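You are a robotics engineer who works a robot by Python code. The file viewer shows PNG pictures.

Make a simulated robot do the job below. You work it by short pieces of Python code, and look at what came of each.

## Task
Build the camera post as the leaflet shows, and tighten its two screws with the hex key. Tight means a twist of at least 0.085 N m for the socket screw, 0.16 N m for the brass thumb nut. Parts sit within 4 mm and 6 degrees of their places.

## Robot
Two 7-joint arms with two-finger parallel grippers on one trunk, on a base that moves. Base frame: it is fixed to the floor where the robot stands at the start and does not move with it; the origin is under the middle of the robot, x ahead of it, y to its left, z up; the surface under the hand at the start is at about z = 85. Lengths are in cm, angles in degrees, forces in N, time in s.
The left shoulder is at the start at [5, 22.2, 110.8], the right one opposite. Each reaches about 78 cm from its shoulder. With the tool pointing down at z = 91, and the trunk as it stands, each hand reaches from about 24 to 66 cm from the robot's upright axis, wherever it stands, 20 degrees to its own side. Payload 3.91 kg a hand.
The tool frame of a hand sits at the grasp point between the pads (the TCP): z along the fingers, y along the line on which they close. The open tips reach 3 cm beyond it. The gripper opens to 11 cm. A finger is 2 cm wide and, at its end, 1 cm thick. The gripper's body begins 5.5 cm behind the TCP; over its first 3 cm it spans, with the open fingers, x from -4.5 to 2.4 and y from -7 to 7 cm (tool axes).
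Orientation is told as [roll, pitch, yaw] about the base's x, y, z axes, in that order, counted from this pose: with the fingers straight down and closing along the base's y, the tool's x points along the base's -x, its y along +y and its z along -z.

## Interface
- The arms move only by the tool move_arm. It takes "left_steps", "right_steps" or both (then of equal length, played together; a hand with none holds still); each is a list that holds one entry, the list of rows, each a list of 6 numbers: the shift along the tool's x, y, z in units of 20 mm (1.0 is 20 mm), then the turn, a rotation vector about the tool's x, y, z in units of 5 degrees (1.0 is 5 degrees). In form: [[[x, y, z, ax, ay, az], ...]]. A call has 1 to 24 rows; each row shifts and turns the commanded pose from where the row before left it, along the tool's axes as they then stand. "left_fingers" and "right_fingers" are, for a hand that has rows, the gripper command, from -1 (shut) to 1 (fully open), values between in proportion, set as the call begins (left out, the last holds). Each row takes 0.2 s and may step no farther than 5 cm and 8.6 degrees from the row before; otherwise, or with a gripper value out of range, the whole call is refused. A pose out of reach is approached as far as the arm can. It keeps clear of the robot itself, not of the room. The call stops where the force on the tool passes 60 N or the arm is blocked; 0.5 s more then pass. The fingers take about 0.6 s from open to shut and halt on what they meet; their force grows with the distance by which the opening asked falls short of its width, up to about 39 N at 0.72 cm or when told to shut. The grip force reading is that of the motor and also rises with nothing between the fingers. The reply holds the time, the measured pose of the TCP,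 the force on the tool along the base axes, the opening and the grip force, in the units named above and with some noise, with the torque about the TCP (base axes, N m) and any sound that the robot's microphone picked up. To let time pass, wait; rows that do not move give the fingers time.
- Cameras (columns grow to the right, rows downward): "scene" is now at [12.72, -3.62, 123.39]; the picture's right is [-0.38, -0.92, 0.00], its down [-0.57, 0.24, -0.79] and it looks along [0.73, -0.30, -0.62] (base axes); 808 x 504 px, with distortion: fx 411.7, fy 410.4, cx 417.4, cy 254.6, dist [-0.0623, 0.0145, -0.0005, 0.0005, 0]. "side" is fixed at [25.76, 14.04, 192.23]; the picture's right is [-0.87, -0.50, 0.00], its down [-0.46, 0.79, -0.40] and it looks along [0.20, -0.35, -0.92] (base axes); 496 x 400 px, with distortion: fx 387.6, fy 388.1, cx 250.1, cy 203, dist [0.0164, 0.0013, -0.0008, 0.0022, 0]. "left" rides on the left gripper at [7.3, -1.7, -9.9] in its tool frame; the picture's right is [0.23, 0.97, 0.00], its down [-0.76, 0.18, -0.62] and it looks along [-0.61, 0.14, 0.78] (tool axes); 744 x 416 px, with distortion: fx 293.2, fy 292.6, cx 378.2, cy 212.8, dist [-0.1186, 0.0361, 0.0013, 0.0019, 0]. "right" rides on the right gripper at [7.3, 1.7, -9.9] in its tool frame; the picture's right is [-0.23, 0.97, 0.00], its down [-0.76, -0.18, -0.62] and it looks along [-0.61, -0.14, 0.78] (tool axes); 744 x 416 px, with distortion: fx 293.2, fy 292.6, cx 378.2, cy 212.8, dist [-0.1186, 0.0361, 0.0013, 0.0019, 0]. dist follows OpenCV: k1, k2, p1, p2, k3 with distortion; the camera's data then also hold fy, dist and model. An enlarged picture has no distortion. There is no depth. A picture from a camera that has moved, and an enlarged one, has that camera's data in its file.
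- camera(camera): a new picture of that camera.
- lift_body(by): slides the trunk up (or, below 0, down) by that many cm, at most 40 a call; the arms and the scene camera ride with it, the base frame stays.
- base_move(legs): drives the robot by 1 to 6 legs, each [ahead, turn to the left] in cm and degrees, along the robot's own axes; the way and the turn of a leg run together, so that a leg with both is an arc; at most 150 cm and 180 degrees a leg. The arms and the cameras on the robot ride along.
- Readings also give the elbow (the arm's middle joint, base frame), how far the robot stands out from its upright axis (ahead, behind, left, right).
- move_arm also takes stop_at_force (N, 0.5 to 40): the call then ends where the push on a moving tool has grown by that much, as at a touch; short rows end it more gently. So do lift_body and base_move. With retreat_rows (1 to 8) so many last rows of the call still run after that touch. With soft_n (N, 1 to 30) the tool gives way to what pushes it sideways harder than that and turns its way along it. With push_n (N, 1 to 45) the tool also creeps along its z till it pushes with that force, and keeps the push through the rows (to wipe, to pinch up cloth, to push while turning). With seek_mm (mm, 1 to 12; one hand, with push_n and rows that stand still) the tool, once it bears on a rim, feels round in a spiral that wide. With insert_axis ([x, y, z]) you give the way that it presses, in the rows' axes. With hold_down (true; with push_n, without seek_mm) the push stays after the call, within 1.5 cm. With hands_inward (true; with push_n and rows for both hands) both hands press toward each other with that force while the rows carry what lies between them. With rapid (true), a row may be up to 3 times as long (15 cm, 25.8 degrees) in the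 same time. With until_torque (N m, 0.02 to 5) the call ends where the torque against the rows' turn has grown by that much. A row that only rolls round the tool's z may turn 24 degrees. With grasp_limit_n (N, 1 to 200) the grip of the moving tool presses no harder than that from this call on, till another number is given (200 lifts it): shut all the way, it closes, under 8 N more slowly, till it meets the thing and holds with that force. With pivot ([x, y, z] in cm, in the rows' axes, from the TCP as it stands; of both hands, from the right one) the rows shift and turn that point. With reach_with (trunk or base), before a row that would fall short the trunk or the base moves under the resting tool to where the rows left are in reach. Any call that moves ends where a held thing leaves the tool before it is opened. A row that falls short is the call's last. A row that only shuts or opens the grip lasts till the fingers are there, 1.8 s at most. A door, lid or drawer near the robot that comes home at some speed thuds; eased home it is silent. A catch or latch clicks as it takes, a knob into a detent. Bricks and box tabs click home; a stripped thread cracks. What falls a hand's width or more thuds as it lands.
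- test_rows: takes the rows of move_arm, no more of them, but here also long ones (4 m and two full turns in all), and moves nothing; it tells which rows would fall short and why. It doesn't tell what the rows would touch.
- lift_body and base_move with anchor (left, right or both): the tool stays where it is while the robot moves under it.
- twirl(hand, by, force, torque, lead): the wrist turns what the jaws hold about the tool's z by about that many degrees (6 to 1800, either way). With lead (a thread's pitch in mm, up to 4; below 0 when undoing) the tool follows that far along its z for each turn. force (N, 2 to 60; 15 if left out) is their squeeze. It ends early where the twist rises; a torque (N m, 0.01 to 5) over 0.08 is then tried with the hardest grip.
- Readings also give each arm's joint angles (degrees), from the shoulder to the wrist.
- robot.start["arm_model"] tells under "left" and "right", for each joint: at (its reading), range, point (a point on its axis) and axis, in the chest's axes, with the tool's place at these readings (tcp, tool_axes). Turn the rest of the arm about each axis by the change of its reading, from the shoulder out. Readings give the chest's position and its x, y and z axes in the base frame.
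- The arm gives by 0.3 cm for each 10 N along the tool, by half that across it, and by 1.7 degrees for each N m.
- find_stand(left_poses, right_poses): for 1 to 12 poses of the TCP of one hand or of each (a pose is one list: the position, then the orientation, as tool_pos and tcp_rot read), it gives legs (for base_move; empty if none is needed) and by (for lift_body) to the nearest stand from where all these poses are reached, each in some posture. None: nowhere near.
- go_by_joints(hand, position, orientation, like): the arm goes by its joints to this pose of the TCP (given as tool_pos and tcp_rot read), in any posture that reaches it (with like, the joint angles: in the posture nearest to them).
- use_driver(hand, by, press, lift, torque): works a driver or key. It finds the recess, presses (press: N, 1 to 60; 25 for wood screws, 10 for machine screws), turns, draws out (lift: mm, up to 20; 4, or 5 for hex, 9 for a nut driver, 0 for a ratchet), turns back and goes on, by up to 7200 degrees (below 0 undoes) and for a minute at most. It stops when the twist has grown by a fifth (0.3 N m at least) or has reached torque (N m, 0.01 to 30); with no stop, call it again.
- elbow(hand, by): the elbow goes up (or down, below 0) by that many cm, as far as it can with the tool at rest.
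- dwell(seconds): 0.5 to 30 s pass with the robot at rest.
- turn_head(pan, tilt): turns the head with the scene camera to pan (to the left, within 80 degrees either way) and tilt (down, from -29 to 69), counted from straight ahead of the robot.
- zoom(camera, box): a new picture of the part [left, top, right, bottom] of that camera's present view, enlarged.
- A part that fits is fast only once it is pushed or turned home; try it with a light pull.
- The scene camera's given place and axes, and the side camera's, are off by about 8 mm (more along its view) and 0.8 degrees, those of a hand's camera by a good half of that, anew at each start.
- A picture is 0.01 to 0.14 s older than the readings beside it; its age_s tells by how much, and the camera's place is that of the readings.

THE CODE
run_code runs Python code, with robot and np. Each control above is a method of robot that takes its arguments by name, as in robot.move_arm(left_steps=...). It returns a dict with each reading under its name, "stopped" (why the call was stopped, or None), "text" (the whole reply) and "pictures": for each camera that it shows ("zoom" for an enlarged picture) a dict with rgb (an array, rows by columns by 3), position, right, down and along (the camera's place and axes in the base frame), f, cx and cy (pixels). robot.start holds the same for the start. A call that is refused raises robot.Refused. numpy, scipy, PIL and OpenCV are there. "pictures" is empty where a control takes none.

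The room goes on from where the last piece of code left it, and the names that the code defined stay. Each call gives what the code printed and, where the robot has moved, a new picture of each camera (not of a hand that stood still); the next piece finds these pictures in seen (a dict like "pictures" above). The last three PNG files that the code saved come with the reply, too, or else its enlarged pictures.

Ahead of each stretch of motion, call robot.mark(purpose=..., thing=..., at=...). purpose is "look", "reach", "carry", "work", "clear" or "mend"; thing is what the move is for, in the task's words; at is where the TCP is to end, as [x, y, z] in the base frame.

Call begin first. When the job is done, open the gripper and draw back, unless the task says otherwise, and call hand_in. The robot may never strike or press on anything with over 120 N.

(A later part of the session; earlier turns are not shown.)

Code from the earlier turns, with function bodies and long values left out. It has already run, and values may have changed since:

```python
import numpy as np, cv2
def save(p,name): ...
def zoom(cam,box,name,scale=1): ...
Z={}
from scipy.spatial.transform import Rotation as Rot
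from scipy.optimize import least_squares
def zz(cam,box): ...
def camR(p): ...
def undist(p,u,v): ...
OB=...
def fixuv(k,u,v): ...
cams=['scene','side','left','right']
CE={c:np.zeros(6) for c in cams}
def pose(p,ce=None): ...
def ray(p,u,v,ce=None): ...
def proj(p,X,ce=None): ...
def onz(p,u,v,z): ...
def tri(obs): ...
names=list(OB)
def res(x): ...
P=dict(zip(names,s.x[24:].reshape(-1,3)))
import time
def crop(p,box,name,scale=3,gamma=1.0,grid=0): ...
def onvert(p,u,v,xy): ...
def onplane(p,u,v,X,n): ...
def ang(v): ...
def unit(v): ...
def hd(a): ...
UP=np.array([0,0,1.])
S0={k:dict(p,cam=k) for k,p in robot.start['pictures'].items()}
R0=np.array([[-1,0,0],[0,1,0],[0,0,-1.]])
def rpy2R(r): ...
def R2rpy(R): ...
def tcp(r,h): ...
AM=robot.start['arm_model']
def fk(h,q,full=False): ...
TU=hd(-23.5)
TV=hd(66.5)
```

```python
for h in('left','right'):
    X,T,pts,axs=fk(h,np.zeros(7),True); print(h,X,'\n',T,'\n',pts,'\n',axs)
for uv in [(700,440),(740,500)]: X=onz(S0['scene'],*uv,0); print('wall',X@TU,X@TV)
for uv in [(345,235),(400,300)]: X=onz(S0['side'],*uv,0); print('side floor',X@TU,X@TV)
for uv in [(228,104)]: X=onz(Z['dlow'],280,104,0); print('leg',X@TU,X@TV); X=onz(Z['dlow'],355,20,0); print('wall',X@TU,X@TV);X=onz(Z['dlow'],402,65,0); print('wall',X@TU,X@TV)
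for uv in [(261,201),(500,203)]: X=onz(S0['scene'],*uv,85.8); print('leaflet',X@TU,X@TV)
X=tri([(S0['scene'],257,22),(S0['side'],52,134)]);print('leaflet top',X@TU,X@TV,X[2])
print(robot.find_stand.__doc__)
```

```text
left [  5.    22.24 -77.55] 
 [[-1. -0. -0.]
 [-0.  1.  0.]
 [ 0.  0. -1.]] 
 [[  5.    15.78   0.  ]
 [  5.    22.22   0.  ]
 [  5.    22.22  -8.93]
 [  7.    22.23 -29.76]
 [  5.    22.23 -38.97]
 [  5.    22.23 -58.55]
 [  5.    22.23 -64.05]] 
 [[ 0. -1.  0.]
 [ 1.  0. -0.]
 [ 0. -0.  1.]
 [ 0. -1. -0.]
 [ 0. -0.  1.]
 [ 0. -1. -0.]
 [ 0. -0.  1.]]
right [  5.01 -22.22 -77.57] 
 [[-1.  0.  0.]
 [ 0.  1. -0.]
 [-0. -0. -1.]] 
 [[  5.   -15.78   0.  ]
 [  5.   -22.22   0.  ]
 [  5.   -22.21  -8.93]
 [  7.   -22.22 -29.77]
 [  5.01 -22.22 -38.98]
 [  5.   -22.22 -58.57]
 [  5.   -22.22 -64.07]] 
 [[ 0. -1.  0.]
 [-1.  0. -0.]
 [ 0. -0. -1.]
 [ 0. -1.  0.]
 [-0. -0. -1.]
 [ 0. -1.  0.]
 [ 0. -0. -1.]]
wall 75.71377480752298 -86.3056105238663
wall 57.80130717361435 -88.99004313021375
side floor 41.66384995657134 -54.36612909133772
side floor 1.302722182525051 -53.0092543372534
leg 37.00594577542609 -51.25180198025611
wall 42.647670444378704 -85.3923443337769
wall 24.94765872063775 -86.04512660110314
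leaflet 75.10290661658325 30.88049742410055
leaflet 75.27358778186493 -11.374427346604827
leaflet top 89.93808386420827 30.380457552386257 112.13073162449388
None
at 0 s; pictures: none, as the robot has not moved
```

```python
LIM=np.array(AM['left']['range'],float)
def Rx(a): c,s=np.cos(a),np.sin(a); return np.array([[1,0,0],[0,c,-s],[0,s,c]])
def Ry(a): c,s=np.cos(a),np.sin(a); return np.array([[c,0,s],[0,1,0],[-s,0,c]])
def Rz(a): c,s=np.cos(a),np.sin(a); return np.array([[c,-s,0],[s,c,0],[0,0,1]])
def wrap(a): return (np.asarray(a)+180)%360-180
def ik_all(h,X,T,step=5):
    # X,T in chest frame -> list of (q, elbow, wrist)
    sg=1 if h=='left' else -1; S=np.array([5,sg*22.22,0]); W=X-19*T[:,2]; d=W-S; L=np.linalg.norm(d)
    a=np.hypot(2,29.76); b=np.hypot(2,28.79); c=(L*L-a*a-b*b)/(2*a*b)
    if abs(c)>1: return []
    q4=np.arccos(c)+np.arctan2(2,29.76)+np.arctan2(2,28.79)
    E0=np.array([2,0,-29.76]); W0=E0+Ry(-q4)@[-2,0,-28.79]; n=d/L
    Ra=Rot.align_vectors([n],[unit(W0)])[0].as_matrix(); out=[]
    for ps in np.radians(np.arange(0,360,step)):
        Rs=Rot.from_rotvec(n*ps).as_matrix()@Ra
        e=Rot.from_matrix(Rs).as_euler('YXZ',degrees=True)
        Rw=(Rs@Ry(-q4)).T@T@R0.T; w=Rot.from_matrix(Rw).as_euler('ZYZ',degrees=True)
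        for e_ in (e,np.array([e[0]+180,180-e[1],e[2]+180])):
            for w_ in (w,np.array([w[0]+180,-w[1],w[2]+180])):
                q=wrap([-e_[0],sg*e_[1],sg*e_[2],np.degrees(q4),sg*w_[0],-w_[1],sg*w_[2]])
                if np.all(q>LIM[:,0]) and np.all(q<LIM[:,1]): out.append((q,S+Rs@E0,W))
    return out
def margin(q): return np.min(np.minimum(q-LIM[:,0],LIM[:,1]-q))
def chest(su,sv,hdg,z): return su*TU+sv*TV+z*UP,Rz(np.radians(hdg))
def tochest(ch,X,T): return ch[1].T@(X-ch[0]),ch[1].T@T
def toolR(az,tilt,camdown=True):
    # body lies toward azimuth az, tilted from the vertical; camera on the outer (lower) side
    e=hd(az);b=np.radians(tilt); z=-np.cos(b)*UP-np.sin(b)*e; x=np.cos(b)*e-np.sin(b)*UP
    if not camdown: x=-x
    return np.array([x,np.cross(z,x),z]).T
def segdist(A,B,Cc,D):
    t=np.linspace(0,1,12)[:,None]; p=A+t*(B-A); q=Cc+t*(D-Cc); return np.min(np.linalg.norm(p[:,None]-q[None],axis=2))
C=(P['hL']+P['hR'])/2; AZ=ang(P['hL']-P['hR'])
def pathbest(h,ch,poses,post=True,show=False):
    prev=None
    for X,T in poses:
        sol=ik_all(h,*tochest(ch,X,T),step=6); cur=[]
        for q,E,W in sol:
            Eb=ch[0]+ch[1]@E;Wb=ch[0]+ch[1]@W; m=margin(q)
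            if post: m=min(m,(segdist(Eb,Wb,C,C+20.8*UP)-7)*5)
            m=min(m,(Eb[2]-93)*3, (np.hypot(max(E[0]-8,0),max(abs(E[1])-12,0))-8)*3)
            if prev is None: cur.append((m,q,[q],[Eb]))
            else:
                c=[(min(m,pm),pl,pe) for pm,pq,pl,pe in prev if np.max(np.abs(pq-q))<28]
                if c: b=max(c,key=lambda t:t[0]); cur.append((b[0],q,b[1]+[q],b[2]+[Eb]))
        if not cur: return None
        prev=cur
    b=max(prev,key=lambda t:t[0])
    return b if show else (round(b[0]),np.round(b[2][0]).astype(int).tolist(),np.round(b[2][-1]).astype(int).tolist())
def keypose(S,az,beta):
    T=toolR(az,beta); return S+6.5*UP-2.4*T[:,2],T
for st in [(13,0,-23.5,120),(13,-4,-23.5,120),(13,0,-23.5,124)]:
    ch=chest(*st); print(st)
    for nm,S,az0 in (('L',P['hL'],AZ),('R',P['hR'],AZ+180)):
        for a,b in ((90,-90),(60,-60),(85,-35),(35,-85)):
            print(' ',nm,a,b,pathbest('right',ch,[keypose(S,az0+f,32) for f in np.arange(a,b-1,-15)]))
```

```text
(13, 0, -23.5, 120)
  L 90 -90 (7, [120, 18, -139, 137, -121, 69, -32], [110, 34, -134, 95, -41, 70, 60])
  L 60 -60 (19, [108, 19, -124, 125, -104, 87, -20], [105, 27, -127, 91, -51, 83, 43])
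  L 85 -35 (9, [119, 17, -137, 135, -117, 71, -29], [112, 14, -138, 92, -49, 79, 22])
  L 35 -85 (21, [106, 17, -123, 114, -91, 90, -7], [100, 38, -120, 94, -52, 79, 63])
  R 90 -90 None
  R 60 -60 None
  R 85 -35 None
  R 35 -85 None
(13, -4, -23.5, 120)
  L 90 -90 (11, [120, 8, -135, 133, -114, 68, -29], [110, 27, -135, 94, -37, 66, 61])
  L 60 -60 (22, [109, 10, -124, 120, -99, 85, -18], [102, 22, -122, 88, -51, 84, 47])
  L 85 -35 (13, [115, 11, -131, 131, -112, 74, -29], [109, 10, -134, 88, -48, 82, 25])
  L 35 -85 (22, [107, 8, -123, 109, -86, 89, -6], [102, 31, -122, 93, -48, 75, 65])
  R 90 -90 None
  R 60 -60 None
  R 85 -35 None
  R 35 -85 None
(13, 0, -23.5, 124)
  L 90 -90 (10, [103, 25, -133, 134, -131, 80, -36], [103, 33, -134, 93, -44, 67, 59])
  L 60 -60 (20, [100, 18, -127, 122, -111, 87, -18], [95, 28, -121, 88, -59, 84, 44])
  L 85 -35 (12, [102, 23, -131, 132, -128, 82, -33], [103, 16, -134, 89, -56, 80, 25])
  L 35 -85 (23, [99, 16, -124, 112, -96, 89, -5], [94, 37, -119, 92, -56, 76, 61])
  R 90 -90 None
  R 60 -60 None
  R 85 -35 (1, [86, 63, -108, 103, 113, -82, -116], [-15, 6, 23, 143, 36, -104, -32])
  R 35 -85 None
at 0 s; pictures: none, as the robot has not moved
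```

```python
import itertools
t0=time.time()
for st in [(12,6,-23.5,122),(12,12,-23.5,122),(6,0,-23.5,122),(6,8,-23.5,122),(12,6,-40,122),(12,4,-10,122),(12,0,-23.5,112)]:
    ch=chest(*st); print(st)
    for a,b in ((60,-60),(85,-35),(35,-85)):
        print('  R',a,b,pathbest('right',ch,[keypose(P['hR'],AZ+180+f,32) for f in np.arange(a,b-1,-15)]))
print(time.time()-t0)
```

```text
(12, 6, -23.5, 122)
  R 60 -60 None
  R 85 -35 (7, [110, -12, 136, 98, 50, 75, -30], [107, -14, 129, 137, 119, 83, 22])
  R 35 -85 None
(12, 12, -23.5, 122)
  R 60 -60 (7, [104, -1, 126, 93, 60, 84, -23], [100, -14, 124, 137, 131, 84, 43])
  R 85 -35 (16, [105, -5, 130, 90, 49, 78, -35], [102, -4, 122, 128, 113, 87, 23])
  R 35 -85 (2, [100, -1, 119, 99, 76, 91, -12], [109, -19, 135, 142, 145, 65, 59])
(6, 0, -23.5, 122)
  R 60 -60 (6, [83, 62, -99, 93, 118, -79, -101], [43, 76, -65, 138, 39, -67, 63])
  R 85 -35 (12, [94, 51, -115, 86, 122, -85, -124], [31, 82, -51, 132, 58, -50, 25])
  R 35 -85 (6, [-52, 134, 11, 102, -16, 42, 68], [-57, 138, 25, 137, 40, -61, 129])
(6, 8, -23.5, 122)
  R 60 -60 (12, [80, 67, -96, 84, 118, -87, -113], [-26, 80, 7, 132, 49, -57, 43])
  R 85 -35 (20, [93, 58, -114, 79, 120, -91, -135], [-44, 81, 26, 124, 74, -47, 0])
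  R 35 -85 (9, [-50, 127, 6, 93, -18, 53, 60], [-42, 136, 0, 135, 30, -44, 129])
(12, 6, -40, 122)
  R 60 -60 (11, [91, 47, -111, 86, 124, -80, -113], [68, 71, -91, 133, 45, -58, 52])
  R 85 -35 (18, [93, 38, -114, 80, 121, -89, -132], [73, 75, -94, 126, 70, -45, 9])
  R 35 -85 (9, [88, 57, -107, 95, 121, -69, -90], [98, 56, -124, 135, 38, -68, 97])
(12, 4, -10, 122)
  R 60 -60 None
  R 85 -35 (0, [-25, 94, 2, 110, 115, -83, -123], [-25, 8, 53, 144, 55, -104, -34])
  R 35 -85 None
(12, 0, -23.5, 112)
  R 60 -60 None
  R 85 -35 None
  R 35 -85 None
11.438803911209106
at 0 s; pictures: none, as the robot has not moved
```

```python
t0=time.time()
for st in [(14,-10,-23.5,122),(14,-16,-23.5,122),(14,-10,-35,122),(14,-16,-32,122),(12,-12,-40,122)]:
    ch=chest(*st); print(st)
    for nm,S,az0 in (('L',P['hL'],AZ),('R',P['hR'],AZ+180)):
        for a,b in ((90,-90),(60,-60),(85,-35),(35,-85)):
            print(' ',nm,a,b,pathbest('left',ch,[keypose(S,az0+f,32) for f in np.arange(a,b-1,-15)]))
print(time.time()-t0)
```

```text
(14, -10, -23.5, 122)
  L 90 -90 (14, [62, 13, -89, 122, 32, -93, 78], [82, -9, -100, 59, 111, -101, -135])
  L 60 -60 (21, [43, 19, -68, 123, 36, -86, 28], [79, 2, -95, 70, 112, -91, -108])
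  L 85 -35 (21, [57, 15, -84, 122, 30, -93, 68], [62, 10, -71, 82, 93, -94, -81])
  L 35 -85 (15, [46, 23, -64, 117, 55, -79, -2], [83, -8, -101, 60, 113, -99, -131])
  R 90 -90 None
  R 60 -60 None
  R 85 -35 None
  R 35 -85 None
(14, -16, -23.5, 122)
  L 90 -90 (13, [35, 20, -65, 131, 18, -102, 52], [83, 3, -100, 73, 109, -100, -134])
  L 60 -60 (14, [30, 26, -53, 130, 37, -89, 16], [71, 13, -82, 80, 101, -100, -106])
  L 85 -35 (13, [30, 20, -59, 131, 18, -100, 42], [58, 19, -66, 90, 92, -98, -83])
  L 35 -85 (22, [33, 28, -49, 122, 56, -85, -13], [90, 2, -111, 74, 121, -92, -133])
  R 90 -90 None
  R 60 -60 None
  R 85 -35 None
  R 35 -85 None
(14, -10, -35, 122)
  L 90 -90 (12, [51, 23, -80, 130, 25, -102, 77], [77, 9, -91, 76, 105, -102, -124])
  L 60 -60 (12, [29, 26, -54, 132, 30, -92, 28], [63, 17, -72, 84, 96, -102, -96])
  L 85 -35 (12, [40, 22, -70, 131, 20, -103, 62], [49, 21, -55, 95, 85, -101, -74])
  L 35 -85 (18, [31, 30, -49, 126, 49, -85, -1], [82, 10, -97, 77, 111, -96, -121])
  R 90 -90 None
  R 60 -60 None
  R 85 -35 None
  R 35 -85 None
(14, -16, -32, 122)
  L 90 -90 (6, [22, 22, -53, 137, 10, -106, 46], [75, 16, -88, 84, 101, -106, -125])
  L 60 -60 (8, [16, 27, -38, 136, 31, -95, 12], [59, 23, -66, 90, 93, -107, -100])
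  L 85 -35 (6, [17, 20, -48, 137, 10, -105, 36], [44, 24, -48, 99, 83, -107, -79])
  L 35 -85 (14, [23, 33, -37, 130, 54, -88, -11], [79, 17, -94, 84, 107, -99, -123])
  R 90 -90 (6, [85, -3, -103, 74, -64, 93, 58], [54, 9, -87, 125, -155, 107, -96])
  R 60 -60 (6, [88, -12, -108, 70, -67, 99, 34], [76, -4, -102, 114, -130, 108, -49])
  R 85 -35 (6, [84, -4, -102, 72, -66, 96, 55], [84, -12, -105, 102, -113, 107, -26])
  R 35 -85 (6, [87, -16, -106, 73, -79, 105, 18], [59, 7, -91, 124, -152, 108, -86])
(12, -12, -40, 122)
  L 90 -90 (8, [33, 28, -61, 134, 17, -106, 63], [76, 19, -89, 81, 104, -103, -124])
  L 60 -60 (9, [17, 27, -37, 135, 28, -95, 17], [60, 26, -66, 89, 95, -104, -97])
  L 85 -35 (8, [23, 24, -50, 135, 12, -105, 47], [44, 28, -46, 98, 84, -104, -76])
  L 35 -85 (15, [22, 35, -36, 129, 51, -87, -6], [81, 20, -95, 82, 110, -97, -121])
  R 90 -90 (7, [86, 0, -104, 68, -61, 92, 58], [56, 10, -85, 121, -154, 107, -92])
  R 60 -60 (7, [91, -12, -114, 63, -60, 96, 31], [78, -2, -101, 109, -128, 106, -47])
  R 85 -35 (7, [88, -3, -108, 67, -58, 92, 52], [85, -10, -105, 96, -110, 105, -26])
  R 35 -85 (7, [90, -15, -112, 66, -72, 101, 15], [60, 8, -89, 119, -150, 107, -83])
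12.088761329650879
at 0 s; pictures: none, as the robot has not moved
```

```python
def best1(h,ch,X,T,post=False):
    r=pathbest(h,ch,[(X,T)],post=post); return None if r is None else r[:2]
def keypick(G,az,beta):
    k=hd(az);b=np.radians(beta); z=np.cos(b)*k-np.sin(b)*UP; x=np.sin(b)*k+np.cos(b)*UP
    T=np.array([x,np.cross(z,x),z]).T; return G-2.4*z,T
for st in [(7,3,-23.5,122),(9,5,-23.5,122),(9,2,-30,122)]:
    ch=chest(*st); print(st)
    for nm,S,az0,rr in (('L',P['hL'],AZ,((90,-90),(60,-60))),('R',P['hR'],AZ+180,((90,-90),(85,-35),(60,-60)))):
        for a,b in rr: print(' ',nm,a,b,pathbest('right',ch,[keypose(S,az0+f,30) for f in np.arange(a,b-1,-15)]))
    print('  key',best1('right',ch,*keypick(np.array([62,-15.8,87.2]),-10.5,30)))
    print('  screwR',best1('right',ch,P['sR']+2.6*UP,toolR(AZ+90,0)),'screwL',best1('right',ch,P['sL']+2.6*UP,toolR(AZ+90,0)))
    print('  cam',best1('right',chest(*st[:3],112),np.array([44.6,-65.4,89.5]),toolR(58.9,20)))
    print('  collar',best1('left',ch,C+25*UP,toolR(AZ+90,20)),best1('left',ch,C+25*UP,toolR(AZ,20)),'nut',best1('left',ch,C+17*UP+5.95*hd(AZ+90),toolR(AZ-90,0)))
    print('  gL',best1('left',ch,C+23*UP+4*hd(AZ),toolR(AZ,30)),'gR',best1('right',ch,C+23*UP-4*hd(AZ),toolR(AZ+180,30)),best1('right',ch,C+4*UP-4*hd(AZ),toolR(AZ+180,30)))
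```

```text
(7, 3, -23.5, 122)
  L 90 -90 (17, [103, 38, -126, 126, -127, 76, -58], [100, 33, -127, 78, -46, 78, 53])
  L 60 -60 (18, [103, 27, -125, 115, -110, 83, -34], [100, 25, -128, 74, -53, 86, 31])
  R 90 -90 (6, [96, 54, -118, 88, 120, -86, -129], [67, 71, -90, 138, 39, -84, 97])
  R 85 -35 (13, [97, 56, -119, 89, 121, -84, -126], [-3, 85, -17, 131, 64, -49, 17])
  R 60 -60 (7, [-56, 136, 15, 94, -25, 57, 52], [-40, 135, -1, 137, 21, -33, 115])
  key (29, [55, 6, -91, 78, -6, -60, -94])
  screwR (41, [83, 26, -106, 45, 99, -73, 43]) screwL (41, [82, 20, -102, 45, 95, -74, 50])
  cam (17, [76, 18, -10, 19, -6, -92, 82])
  collar None None nut None
  gL (13, [95, -10, -88, 60, 116, -73, -47]) gR (24, [-11, 120, 5, 120, 136, -46, -48]) (30, [71, 78, -98, 114, 94, -42, -38])
(9, 5, -23.5, 122)
  L 90 -90 (13, [105, 42, -130, 131, -130, 75, -56], [103, 38, -131, 84, -47, 76, 53])
  L 60 -60 (18, [100, 33, -122, 121, -115, 87, -34], [99, 31, -124, 82, -58, 87, 34])
  R 90 -90 (3, [-59, 138, 20, 92, -37, 68, 35], [-45, 143, 5, 141, 33, -49, 141])
  R 85 -35 (11, [93, 62, -113, 93, 116, -87, -125], [-46, 79, 27, 133, 67, -52, 9])
  R 60 -60 (5, [-52, 133, 9, 97, -25, 57, 49], [-36, 139, -11, 139, 5, -30, 129])
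  key (34, [54, 11, -93, 85, -7, -63, -92])
  screwR (41, [82, 33, -101, 54, 93, -74, 46]) screwL (42, [83, 27, -104, 56, -85, 73, -127])
  cam (32, [92, 35, -112, 34, 88, -82, 98])
  collar None None nut None
  gL (10, [98, -13, -91, 60, 118, -69, -45]) gR (22, [-1, 120, -7, 122, 138, -47, -53]) (28, [73, 83, -101, 116, 97, -41, -43])
(9, 2, -30, 122)
  L 90 -90 (17, [103, 27, -125, 124, -125, 74, -56], [100, 24, -127, 76, -44, 78, 53])
  L 60 -60 (18, [104, 17, -124, 113, -108, 82, -34], [99, 15, -127, 72, -51, 86, 31])
  R 90 -90 (6, [97, 45, -119, 88, 121, -84, -128], [112, 49, -139, 137, 44, -69, 118])
  R 85 -35 (13, [92, 48, -111, 88, 118, -86, -123], [72, 79, -94, 131, 62, -48, 23])
  R 60 -60 (7, [89, 57, -107, 94, 119, -77, -103], [86, 73, -111, 137, 43, -60, 66])
  key (21, [52, -2, -91, 74, -7, -59, -98])
  screwR (40, [81, 17, -100, 42, 94, -75, 44]) screwL (34, [78, 11, -91, 42, 84, -79, 49])
  cam (13, [78, 9, -6, 15, -12, -91, 83])
  collar (8, [105, -15, -90, 75, 86, -84, 73]) (14, [102, -9, -90, 66, 113, -76, -33]) nut (8, [93, -15, -91, 76, 93, -89, -107])
  gL (26, [96, 3, -88, 77, 113, -69, -37]) gR (24, [-27, 121, 23, 120, 133, -47, -43]) (30, [82, 69, -110, 114, 93, -40, -34])
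at 0 s; pictures: none, as the robot has not moved
```

```python
ST={}
def upd(r):
    for k,v in r.items():
        if k not in('pictures',): ST[k]=v
    return r
upd(robot.start)
def brief(r,hs=('left','right')):
    print('t',r.get('time'),'stopped',r.get('stopped'))
    for h in hs:
        if h+'_tool_pos' in r: print(' ',h,r[h+'_tool_pos'],r[h+'_tcp_rot'],'F',r[h+'_wrist_force'],'M',r[h+'_ft_torque'],'open',r[h+'_opening'],r[h+'_grasp_force'],'q',r[h+'_joint angles'])
    extra=[l for l in r['text'].split('\n') if not l.startswith(('left_','right_','time','trunk travel','robot x','stands out','chest','head pan'))]
    if extra: print('  ',extra)
robot.mark(purpose='reach',thing='post',at=[42.4,-9.2,89])
r=upd(robot.base_move(legs=[[9.3,-31.2]])); print(r['text'])
r=upd(robot.lift_body(by=11)); brief(r)
r=upd(robot.turn_head(pan=-5,tilt=52)); print(r['text'])
```

```text
time: 2.2
left_tool_pos: [31.65, -18.51, 117.05]
left_tcp_rot: [0.0, 0.1, -30.8]
left_wrist_force: [-0.6, -0.1, -0.3]
left_ft_torque: [0.0, 0.02, 0.02]
left_opening: 11.01
left_grasp_force: 0.0
left_joint angles: [112.8, 5.5, -62.1, 96.6, -61.3, 114.6, -76.8]
left_elbow: [48.38, 1.34, 123.12]
right_tool_pos: [18.81, -47.92, 119.93]
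right_tcp_rot: [0.0, 0.0, -30.7]
right_wrist_force: [-0.5, -0.2, 0.1]
right_ft_torque: [-0.01, 0.04, -0.02]
right_opening: 11.01
right_grasp_force: 0.1
right_joint angles: [-4.1, 124.2, 36.2, 100.4, -48.4, 108.8, -149.9]
right_elbow: [-7.87, -46.29, 128.13]
trunk travel left (down, up): [-35.0, 13.2]
robot x, y, heading: [8.72, -2.5, -30.7]
stands out: [38.6, 29.3, 29.3, 53.5]
chest position: [8.9, -2.54, 110.75]
chest axes: [[0.8594, -0.5113, -0.0001], [0.5113, 0.8594, 0.0002], [0.0, -0.0002, 1.0]]
head pan, tilt: [-22.5, 38.2]
t 4.1 stopped None
  left [31.84, -18.7, 128.11] [-0.1, -0.1, -30.7] F [-0.2, -0.8, -0.2] M [0.02, -0.02, 0.0] open 11.01 0.0 q [113.1, 5.5, -62.1, 96.2, -61.1, 114.8, -76.9]
  right [18.88, -47.84, 130.74] [0.0, 0.0, -30.7] F [0.5, -0.5, -0.5] M [0.02, -0.05, 0.0] open 11.01 0.1 q [-4.2, 124.5, 36.5, 100.0, -48.2, 109.1, -150.0]
time: 5.2
left_tool_pos: [31.8, -18.69, 128.15]
left_tcp_rot: [0.0, 0.0, -30.8]
left_wrist_force: [-0.3, 0.7, -1.0]
left_ft_torque: [-0.01, 0.03, -0.03]
left_opening: 11.01
left_grasp_force: 0.0
left_joint angles: [113.2, 5.5, -62.0, 96.2, -61.1, 114.8, -76.9]
left_elbow: [48.14, 1.2, 134.11]
right_tool_pos: [18.88, -47.84, 130.73]
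right_tcp_rot: [0.0, 0.0, -30.7]
right_wrist_force: [-0.8, 1.0, -0.2]
right_ft_torque: [0.01, 0.01, -0.01]
right_opening: 11.01
right_grasp_force: 0.0
right_joint angles: [-4.2, 124.4, 36.5, 100.0, -48.2, 109.0, -150.0]
right_elbow: [-8.2, -45.92, 139.16]
trunk travel left (down, up): [-46.0, 2.2]
robot x, y, heading: [8.74, -2.51, -30.7]
stands out: [38.5, 29.3, 29.3, 53.4]
chest position: [8.89, -2.42, 121.51]
chest axes: [[0.8592, -0.5117, 0.0], [0.5117, 0.8592, 0.0], [0.0, 0.0, 1.0]]
head pan, tilt: [-13.1, 45.7]
cut short: leg 1
at 5 s; pictures: scene, right, left, side
```

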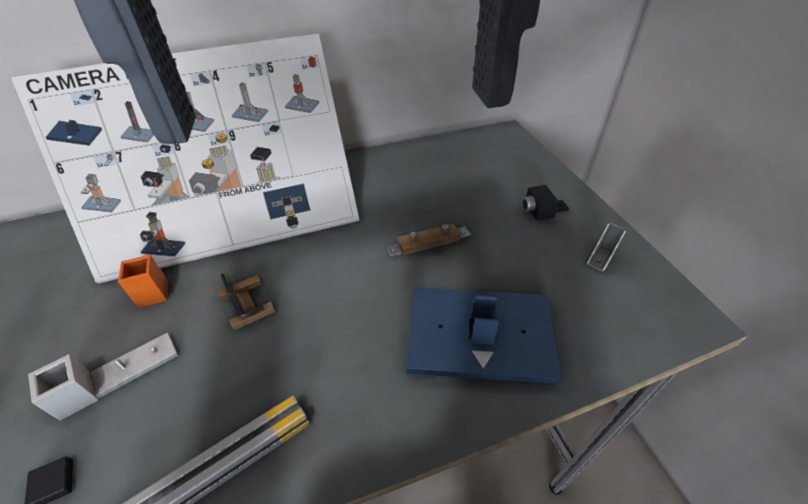

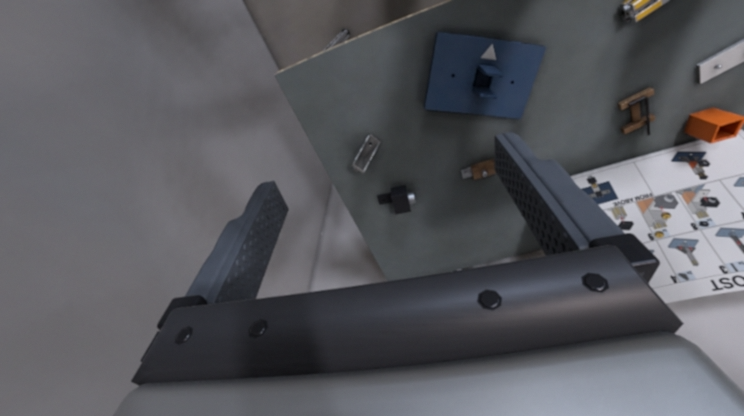

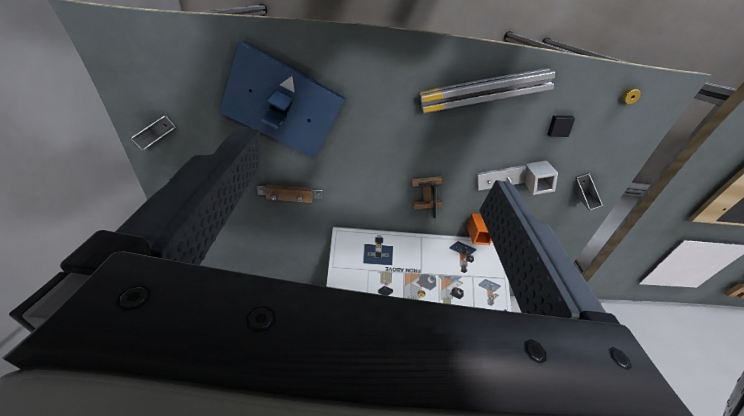

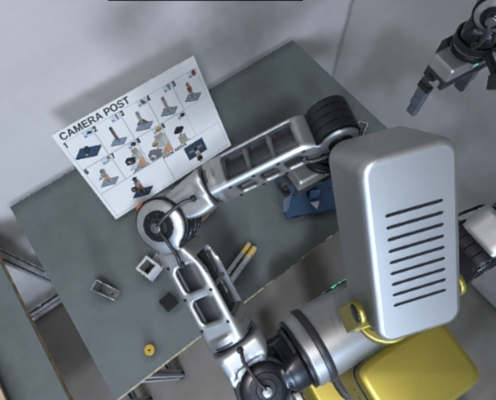

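```python
for i in range(4):
    r=robot.zoom(camera='left',box=[215,35,350,160]); p=r['pictures']['zoom']; print(list(r.keys()),p['position'],np.round(p['along'],4).tolist(),np.round(p['right'],4).tolist())
for i in range(3):
    r=robot.camera(camera='scene'); p=r['pictures']['scene']; print(list(r.keys()),p['position'],np.round(p['along'],4).tolist())
print(r['text'])
r=robot.test_rows(left_steps=[[[0,0,1,0,0,0]]]); print(r)
```

```text
['stopped', 'text', '2.98 times; it has an f, cx and cy of its own', 'pictures'] [ 24.57 -16.32 137.89] [0.5939, -0.189, -0.782] [0.3029, 0.953, -0.0003]
['stopped', 'text', '2.98 times; it has an f, cx and cy of its own', 'pictures'] [ 24.57 -16.32 137.89] [0.5939, -0.189, -0.782] [0.3029, 0.953, -0.0003]
['stopped', 'text', '2.98 times; it has an f, cx and cy of its own', 'pictures'] [ 24.57 -16.32 137.89] [0.5939, -0.189, -0.782] [0.3029, 0.953, -0.0003]
['stopped', 'text', '2.98 times; it has an f, cx and cy of its own', 'pictures'] [ 24.57 -16.32 137.89] [0.5939, -0.189, -0.782] [0.3029, 0.953, -0.0003]
['stopped', 'text', 'taken', 'pictures'] [ 18.68 -10.59 132.96] [0.5041, -0.4839, -0.7153]
['stopped', 'text', 'taken', 'pictures'] [ 18.68 -10.59 132.96] [0.5041, -0.4839, -0.7153]
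['stopped', 'text', 'taken', 'pictures'] [ 18.68 -10.59 132.96] [0.5041, -0.4839, -0.7153]
taken
{'stopped': None, 'text': 'every row is in reach', 'every row is in reach': '', 'pictures': {}}
at 5 s; pictures: scene, side, 052_zoom.png, 053_zoom.png, 054_zoom.png
```

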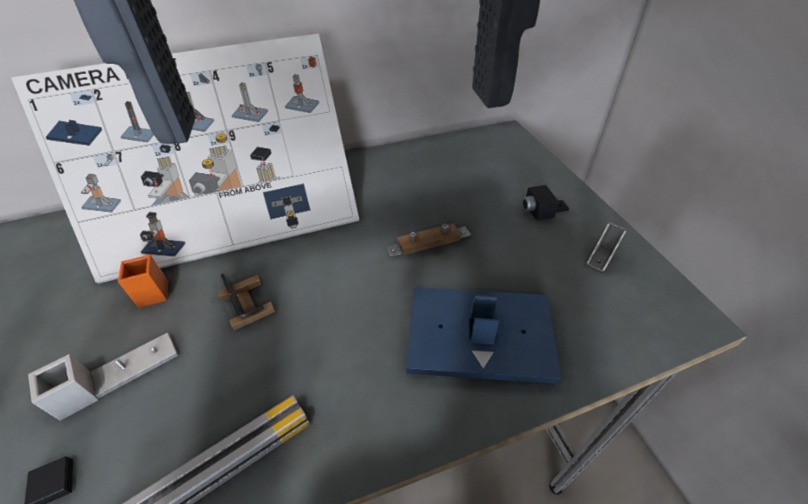

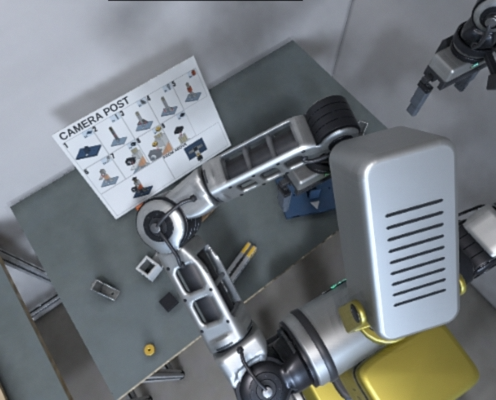

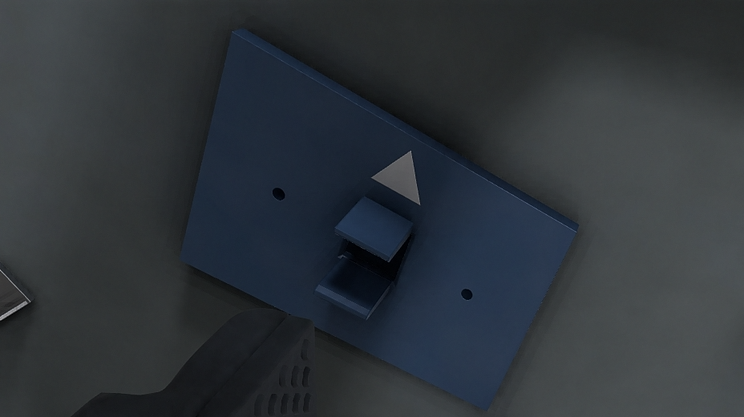

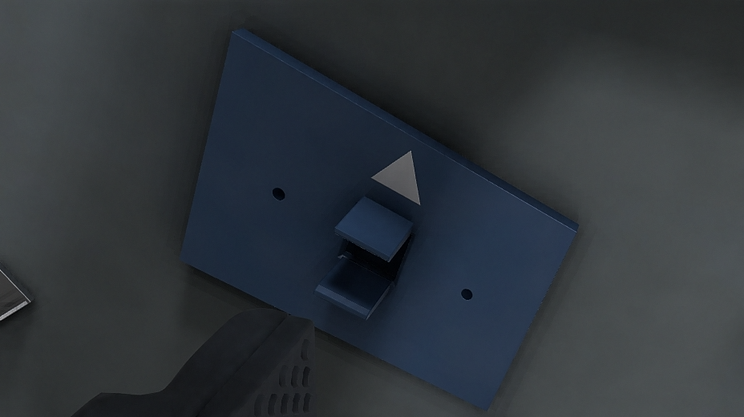

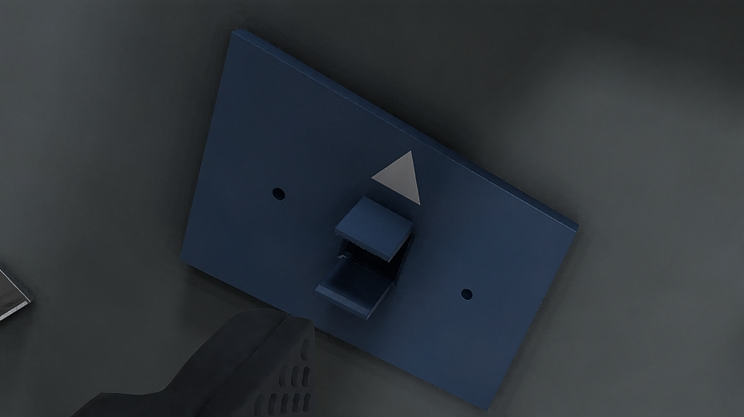

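```python
SZ=dict(scene=(808,504),side=(496,400),left=(744,416),right=(744,416))
def full(cam):
    p=robot.camera(camera=cam)['pictures'][cam]; p['cam']=cam; return p
def zat(cam,X,rad,fp=None):
    fp=fp or full(cam); X=np.atleast_2d(X); o,R=pose(fp)
    pts=np.concatenate([X+rad*s*R[:,i] for i in(0,1) for s in(-1,1)]); uv=proj(fp,pts); W,H=SZ[cam]
    lo=uv.min(0);hi=uv.max(0);c=(lo+hi)/2; hw=np.maximum((hi-lo)/2,[W/12,H/12])
    b=[max(0,c[0]-hw[0]),max(0,c[1]-hw[1]),min(W,c[0]+hw[0]),min(H,c[1]+hw[1])]
    return zz(cam,[int(round(x)) for x in b])
def gray(p): return np.asarray(p['rgb']).astype(np.float32).mean(2)
def blob(p,X,rad,dark=True,ch=None):
    g=gray(p) if ch is None else ch(np.asarray(p['rgb']).astype(np.float32)); g=cv2.GaussianBlur(g,(0,0),0.8); uv=proj(p,X); o,R=pose(p); r=rad*p['f']/((X-o)@R[:,2])
    yy,xx=np.mgrid[:g.shape[0],:g.shape[1]]
    if not dark: g=-g
    gs=cv2.GaussianBlur(g,(0,0),r*0.5); m=np.hypot(xx-uv[0],yy-uv[1])<2.5*r
    if not m.any(): return None
    i=np.argmin(np.where(m,gs,1e9)); c=np.array([xx.flat[i],yy.flat[i]],float); d=np.hypot(xx-c[0],yy-c[1])
    bg=np.median(g[(d>1.9*r)&(d<2.4*r)]); fg=np.percentile(g[d<0.5*r],60); th=bg-(bg-fg)*0.35
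    n,lab=cv2.connectedComponents(((g<th)&(d<2.1*r)).astype(np.uint8)); l=lab[int(c[1]),int(c[0])]
    if l==0: return None
    cs,_=cv2.findContours((lab==l).astype(np.uint8),cv2.RETR_EXTERNAL,cv2.CHAIN_APPROX_NONE); h=cv2.convexHull(max(cs,key=len)); M=cv2.moments(h)
    return M['m10']/M['m00'],M['m01']/M['m00']
def triangle(p,Ps):
    a=np.asarray(p['rgb']).astype(np.float32); g=cv2.GaussianBlur(a[...,0],(0,0),0.8); uv=proj(p,np.array(Ps)); c=uv.mean(0)
    fg=np.median(g[int(c[1])-3:int(c[1])+4,int(c[0])-3:int(c[0])+4]); out=c+(c-uv)*1.0; bg=np.median([g[int(np.clip(v,0,g.shape[0]-1)),int(np.clip(u,0,g.shape[1]-1))] for u,v in out])
    n,lab=cv2.connectedComponents((g>(fg+bg)/2).astype(np.uint8)); m=(lab==lab[int(c[1]),int(c[0])]).astype(np.uint8)
    m=cv2.resize(m,None,fx=2,fy=2,interpolation=cv2.INTER_NEAREST); ct=(max(cv2.findContours(m,cv2.RETR_EXTERNAL,cv2.CHAIN_APPROX_NONE)[0],key=len)[:,0]+.5)/2-.5
    uv=uv+ct.mean(0)-c
    for it in range(2):
        L=[]
        for i in range(3):
            A,B=uv[i],uv[(i+1)%3]; d=B-A; t=(ct-A)@d/(d@d); e=np.abs((ct-A)@np.array([-d[1],d[0]])/np.linalg.norm(d)); q=ct[(t>.15)&(t<.85)&(e<np.linalg.norm(d)*.08)]
            vx,vy,x0,y0=cv2.fitLine(q.astype(np.float32),cv2.DIST_HUBER,0,.01,.01).ravel(); L.append(np.cross([x0,y0,1],[x0+vx,y0+vy,1]))
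        uv=np.array([(lambda w:w[:2]/w[2])(np.cross(L[i-1],L[i])) for i in range(3)])
    return uv
OBS=[]  # (name, picture, u, v, sigma px)
def light(p): return {k:v for k,v in p.items() if k!='rgb'}
for n in names:
    if n in('hL','hR','tT','tL','tR','pYN','capNR','stud'): continue
    for k,u,v in OB[n]: OBS.append((n,light(Z[k]),*fixuv(k,u,v),1.3))
def addplate(p,what='LRT',add=True):
    o=[]
    if 'L' in what: o.append(('hL',blob(p,P['hL'],0.28)))
    if 'R' in what: o.append(('hR',blob(p,P['hR'],0.28)))
    if 'T' in what: o+=list(zip(['tT','tL','tR'],triangle(p,[P['tT'],P['tL'],P['tR']])))
    for n,uv in o:
        print('  ',p['cam'],n,np.round(uv,1),'res',np.round(uv-proj(p,P[n]),1))
        if add: OBS.append((n,light(p),uv[0],uv[1],0.5))
for k in('sbase','rbase','dbase'): addplate(Z[k])
V1={}
for cam in('scene','left','right'):
    V1[cam]=zat(cam,[P['hL'],P['hR'],P['tT']],2); addplate(V1[cam])
V1['lpost']=zat('left',[P['pYF'],P['pPN']],2); save(V1['lpost'],'a.png')
V1['lscrew']=zat('left',[P['kFL'],P['kNR']],2); save(V1['lscrew'],'b.png')
V1['larm']=zat('left',[P['nut'],P['gLh'],P['pin']],3); save(V1['larm'],'c.png')
for k,ns in dict(lpost=['pYF','pYN','pPF','pPN'],lscrew=['sL','sR','kFL','kFR','kNL','kNR'],larm=['nut','gLh','cFL','cFR','cNR','cNL','pin']).items(): print(k,{n:np.round(proj(V1[k],P[n]),0).tolist() for n in ns})
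```

```text
scene hL [218.1 162.8] res [-0.3  0.1]
   scene hR [546.5 263. ] res [-0.5  0.1]
   scene tT [359.3 329.6] res [-0.4 -0.8]
   scene tL [322.7 263.5] res [-1.  -0.6]
   scene tR [410.1 292. ] res [-1. -0.]
   right hL [445.4 298.6] res [-0.2 -0.4]
   right hR [289.3 186.8] res [-0.1 -0. ]
   right tT [428.  154.9] res [ 0.  -0.1]
   right tL [423.1 209.5] res [-0.2 -0.2]
   right tR [383.2 178.7] res [ 0.5 -0.3]
   side hL [160.  269.5] res [-0.1 -0.2]
   side hR [307.2 239.6] res [-0.2 -0.3]
   side tT [256.6 327. ] res [-0.1 -0.3]
   side tL [228.1 300.2] res [-0.1 -0.4]
   side tR [265.7 293.2] res [-0.3  0.4]
   scene hL [151.9 115.4] res [-1.7 -7.9]
   scene hR [643.7 149. ] res [-2.5 -6.9]
   scene tT [405.7 365.8] res [ -3.  -10.3]
   scene tL [336.6 259.6] res [-2.3 -8.9]
   scene tR [467.1 268.7] res [-2.5 -8.5]
   left hL [553.2 356.6] res [-0.4  7.8]
   left hR [220.4 178.8] res [2.2 9. ]
   left tT [454.3 101.6] res [ 0.6 10.7]
   left tL [470.5 198.3] res [0.1 8.8]
   left tR [384.3 149.9] res [1.6 9.2]
   right hL [515.6 323. ] res [-2.5  3.4]
   right hR [198.6 296. ] res [-1.9  3.6]
   right tT [414.9 111.1] res [-2.2  4.3]
   right tL [432.3 201.1] res [-2.1  3.8]
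   right tR [348.3 193.6] res [-1.9  3.6]
lpost {'pYF': [53.0, 321.0], 'pYN': [46.0, 250.0], 'pPF': [668.0, 190.0], 'pPN': [680.0, 106.0]}
lscrew {'sL': [453.0, 240.0], 'sR': [296.0, 227.0], 'kFL': [522.0, 255.0], 'kFR': [251.0, 234.0], 'kNL': [519.0, 191.0], 'kNR': [240.0, 169.0]}
larm {'nut': [629.0, 62.0], 'gLh': [433.0, 361.0], 'cFL': [329.0, 396.0], 'cFR': [253.0, 408.0], 'cNR': [261.0, 347.0], 'cNL': [341.0, 334.0], 'pin': [104.0, 368.0]}
at 5 s; pictures: a.png, b.png, c.png
```

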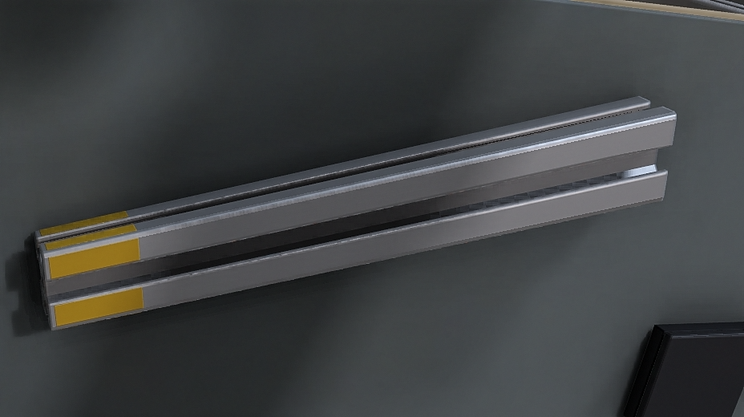

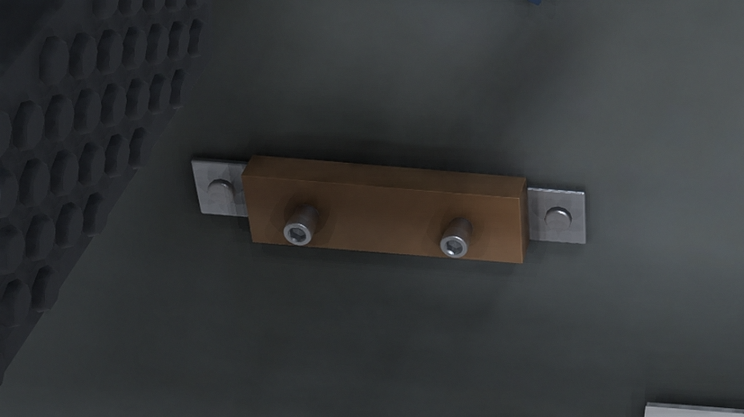

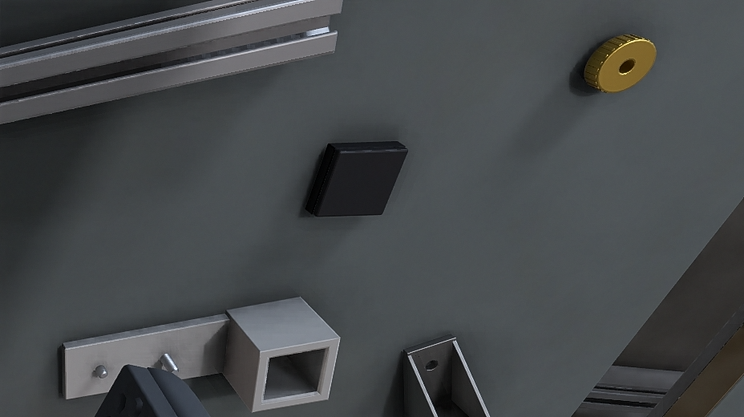

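```python
def addobs(p,d,s=1.3):
    for n,(u,v) in d.items(): OBS.append((n,light(p),u,v,s))
addobs(V1['lpost'],dict(pYF=(52,331),pPF=(665,198)),2)
addobs(V1['lscrew'],dict(sL=(454,246),sR=(297,233.5),kFL=(523,262),kFR=(251,241),kNL=(520,197),kNR=(242,175)))
addobs(V1['larm'],dict(nut=(626.5,66.5),gLh=(432,365),cFL=(328,399),cFR=(252,412),cNR=(260,351),cNL=(340,338),pin=(102,374),capFL=(382,214),capNL=(408,149),capFR=(315,215)))
V1['sscrew']=zat('scene',[P['kFL'],P['kNR']],2); V1['sarm']=zat('scene',[P['cFL'],P['cNL'],P['shF']],2.5); V1['skey']=zat('scene',[P['keyL'],P['keyS']],2.5)
for k,nm in zip(('sscrew','sarm','skey'),'abc'): save(V1[k],nm+'.png')
for k,ns in dict(sscrew=['sL','sR','kFL','kFR','kNL','kNR'],sarm=['cFL','cFR','cNR','cNL','pin','shF','shN'],skey=['keyL','keyS','key5']).items(): print(k,{n:np.round(proj(V1[k],P[n]),0).tolist() for n in ns})
```

```text
sscrew {'sL': [308.0, 242.0], 'sR': [502.0, 194.0], 'kFL': [214.0, 263.0], 'kFR': [551.0, 177.0], 'kNL': [250.0, 334.0], 'kNR': [594.0, 244.0]}
sarm {'cFL': [98.0, 274.0], 'cFR': [288.0, 185.0], 'cNR': [313.0, 299.0], 'cNL': [114.0, 399.0], 'pin': [667.0, 154.0], 'shF': [732.0, 85.0], 'shN': [768.0, 170.0]}
skey {'keyL': [282.0, 153.0], 'keyS': [527.0, 340.0], 'key5': [332.0, 270.0]}
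at 5 s; pictures: a.png, b.png, c.png
```

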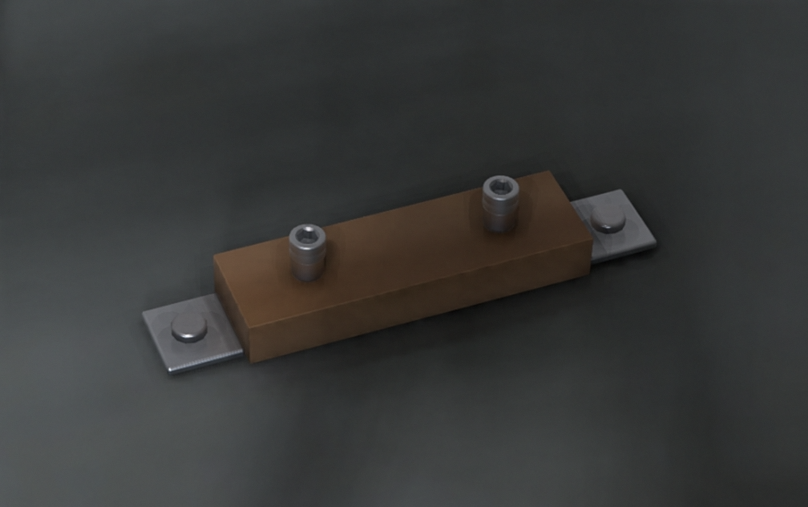

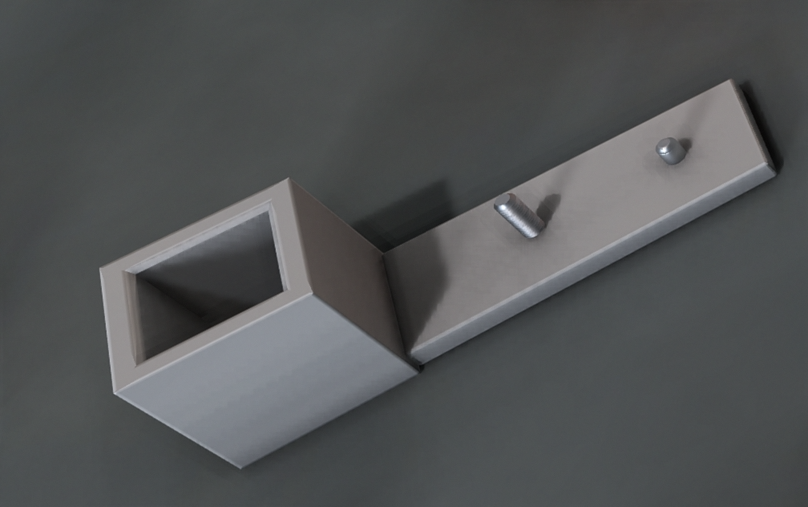

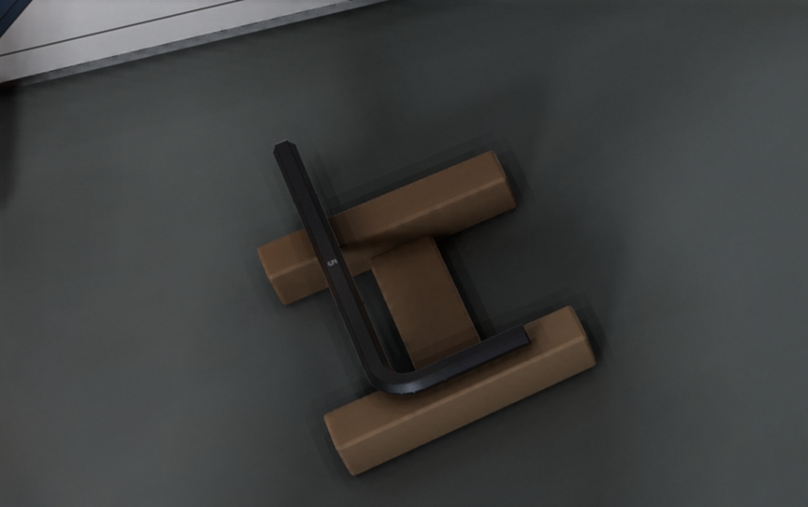

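```python
addobs(V1['sscrew'],dict(sL=(307.5,236),sR=(501,187.5),kFL=(214,256),kFR=(549,171),kNL=(249,327),kNR=(592,238)))
addobs(V1['sarm'],dict(cFL=(100,268),cFR=(289,178),cNR=(313,293),cNL=(114,393),pin=(665,145),shF=(731,79),shN=(768,163)))
addobs(V1['skey'],dict(keyL=(284,145),keyS=(526,334),key5=(332,262.5)))
OLD=[tuple(S0[c]['position']) for c in('scene','left','right')]
GROUPS=[['bFL','bFR','bNR','bNL','hL','hR','tT','tL','tR'],['cFL','cFR','cNR','cNL'],['pYF','pPF','pPN'],['kFL','kFR','kNL','kNR'],['gRh','gLh']]
def ba(sodo=0.3,verbose=True,extra=None):
    ns=sorted({o[0] for o in OBS}); ix={n:i for i,n in enumerate(ns)}
    vk=sorted({(o[1]['cam'],tuple(o[1]['position'])) for o in OBS}); vi={k:i for i,k in enumerate(vk)}
    I=np.array([ix[o[0]] for o in OBS]); V=np.array([vi[(o[1]['cam'],tuple(o[1]['position']))] for o in OBS]); CI=np.array([cams.index(o[1]['cam']) for o in OBS])
    O=np.array([o[1]['position'] for o in OBS],float); RR=np.array([camR(o[1]) for o in OBS]); D=np.array([undist(o[1],o[2],o[3])[:2] for o in OBS]); Wt=np.array([o[1]['f']/o[4] for o in OBS])
    old=np.array([tuple(o[1]['position']) in OLD for o in OBS]); nv=len(vk)
    def rs(x):
        ce=x[:24].reshape(4,6); od=x[24:27]; ve=x[27:27+6*nv].reshape(nv,6); X=x[27+6*nv:].reshape(-1,3); Y=X[I].copy()
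        Y[old]=(Y[old]-[40,-20,0])@Rz(np.radians(od[2])).T+[40+od[0],-20+od[1],0]
        e=ce[CI]+ve[V]; q=np.einsum('ni,nij->nj',Y-O,RR)-e[:,:3]; q=Rot.from_rotvec(np.radians(e[:,3:])).inv().apply(q)
        r=[((q[:,:2]/q[:,2:]-D)*Wt[:,None]).ravel(),(ce/np.array([[.5,.5,.75,.5,.5,.5]]*2+[[.28,.28,.42,.28,.28,.28]]*2)).ravel(),od/sodo,(ve/[.015,.015,.015,.02,.02,.02]).ravel()]
        for g in GROUPS:
            zs=X[[ix[n] for n in g if n in ix],2]; r.append((zs-zs.mean())/0.02)
        if extra: r.append(extra({n:X[ix[n]] for n in ns}))
        return np.concatenate(r)
    x0=np.r_[np.concatenate([CE[c] for c in cams]),np.zeros(3+6*nv),np.concatenate([P[n] for n in ns])]
    s=least_squares(rs,x0,loss='soft_l1',f_scale=2)
    for i,c in enumerate(cams): CE[c]=s.x[6*i:6*i+6]
    for n in ns: P[n]=s.x[27+6*nv:].reshape(-1,3)[ix[n]]
    cov=np.linalg.inv(s.jac.T@s.jac); sd=np.sqrt(np.diag(cov)); rr=s.fun[:2*len(OBS)].reshape(-1,2)
    if verbose:
        for i,c in enumerate(cams): print(c,CE[c],'+-',sd[6*i:6*i+6])
        print('odo',s.x[24:27],'cost',s.cost,'n',len(OBS),'max view err',np.abs(s.x[27:27+6*nv].reshape(nv,6)).max(0))
        print('hL',P['hL'],'+-',sd[27+6*nv:].reshape(-1,3)[ix['hL']],'hR',P['hR'],'dist',np.linalg.norm(P['hL']-P['hR']),'az',ang(P['hL']-P['hR']))
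        print('outliers',[(o[0],o[1]['cam'],np.round(e,1).tolist()) for o,e in zip(OBS,rr) if np.abs(e).max()>2.5])
    return s
s=ba(0.01); s=ba(0.5)
for n in ['pYF','pPF','pPN','sL','sR','gLh','gRh','nut','keyL']: print(n,P[n])
```

```text
scene [-0.26  0.08 -0.05 -0.24  0.07 -0.24] +- [0.1  0.17 0.15 0.1  0.14 0.11]
side [ 0.19  0.16 -0.04  0.04 -0.33  0.42] +- [0.36 0.34 0.3  0.16 0.19 0.16]
left [ 0.   -0.05  0.57  0.12 -0.2  -0.14] +- [0.11 0.16 0.18 0.11 0.13 0.13]
right [-0.54  0.07 -0.29 -0.06  0.21 -0.06] +- [0.14 0.16 0.19 0.14 0.15 0.14]
odo [-0.  0. -0.] cost 35.93794418555699 n 149 max view err [0.01 0.   0.   0.01 0.01 0.01]
hL [ 39.1  -34.24  86.95] +- [0.16 0.12 0.25] hR [ 30.9  -41.58  86.94] dist 11.001897905533477 az 41.8557762428441
outliers []
scene [-0.4   0.   -0.11 -0.18  0.11 -0.22] +- [0.18 0.2  0.2  0.11 0.14 0.11]
side [ 0.18  0.17 -0.02  0.08 -0.37  0.46] +- [0.37 0.34 0.39 0.18 0.19 0.16]
left [ 0.1   0.03  0.53  0.05 -0.23 -0.12] +- [0.18 0.18 0.2  0.13 0.13 0.13]
right [-0.35  0.09 -0.42 -0.12  0.17 -0.02] +- [0.21 0.18 0.23 0.16 0.16 0.14]
odo [-0.08  0.08 -0.03] cost 35.16357421841661 n 149 max view err [0.01 0.   0.   0.01 0.01 0.01]
hL [ 39.17 -34.15  87.17] +- [0.18 0.17 0.33] hR [ 30.99 -41.47  87.17] dist 10.978320372531606 az 41.81401453939639
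outliers []
pYF [ 43.54 -14.52  88.54]
pPF [45.55  7.4  88.54]
pPN [42.75  7.58 88.55]
sL [ 53.93 -43.04  88.3 ]
sR [ 51.71 -48.17  88.29]
gLh [68.77 15.84 86.11]
gRh [ 30.78 -61.62  86.11]
nut [51.54 22.43 86.93]
keyL [ 68.06 -17.08  87.28]
at 5 s; pictures: none, as the robot has not moved
```

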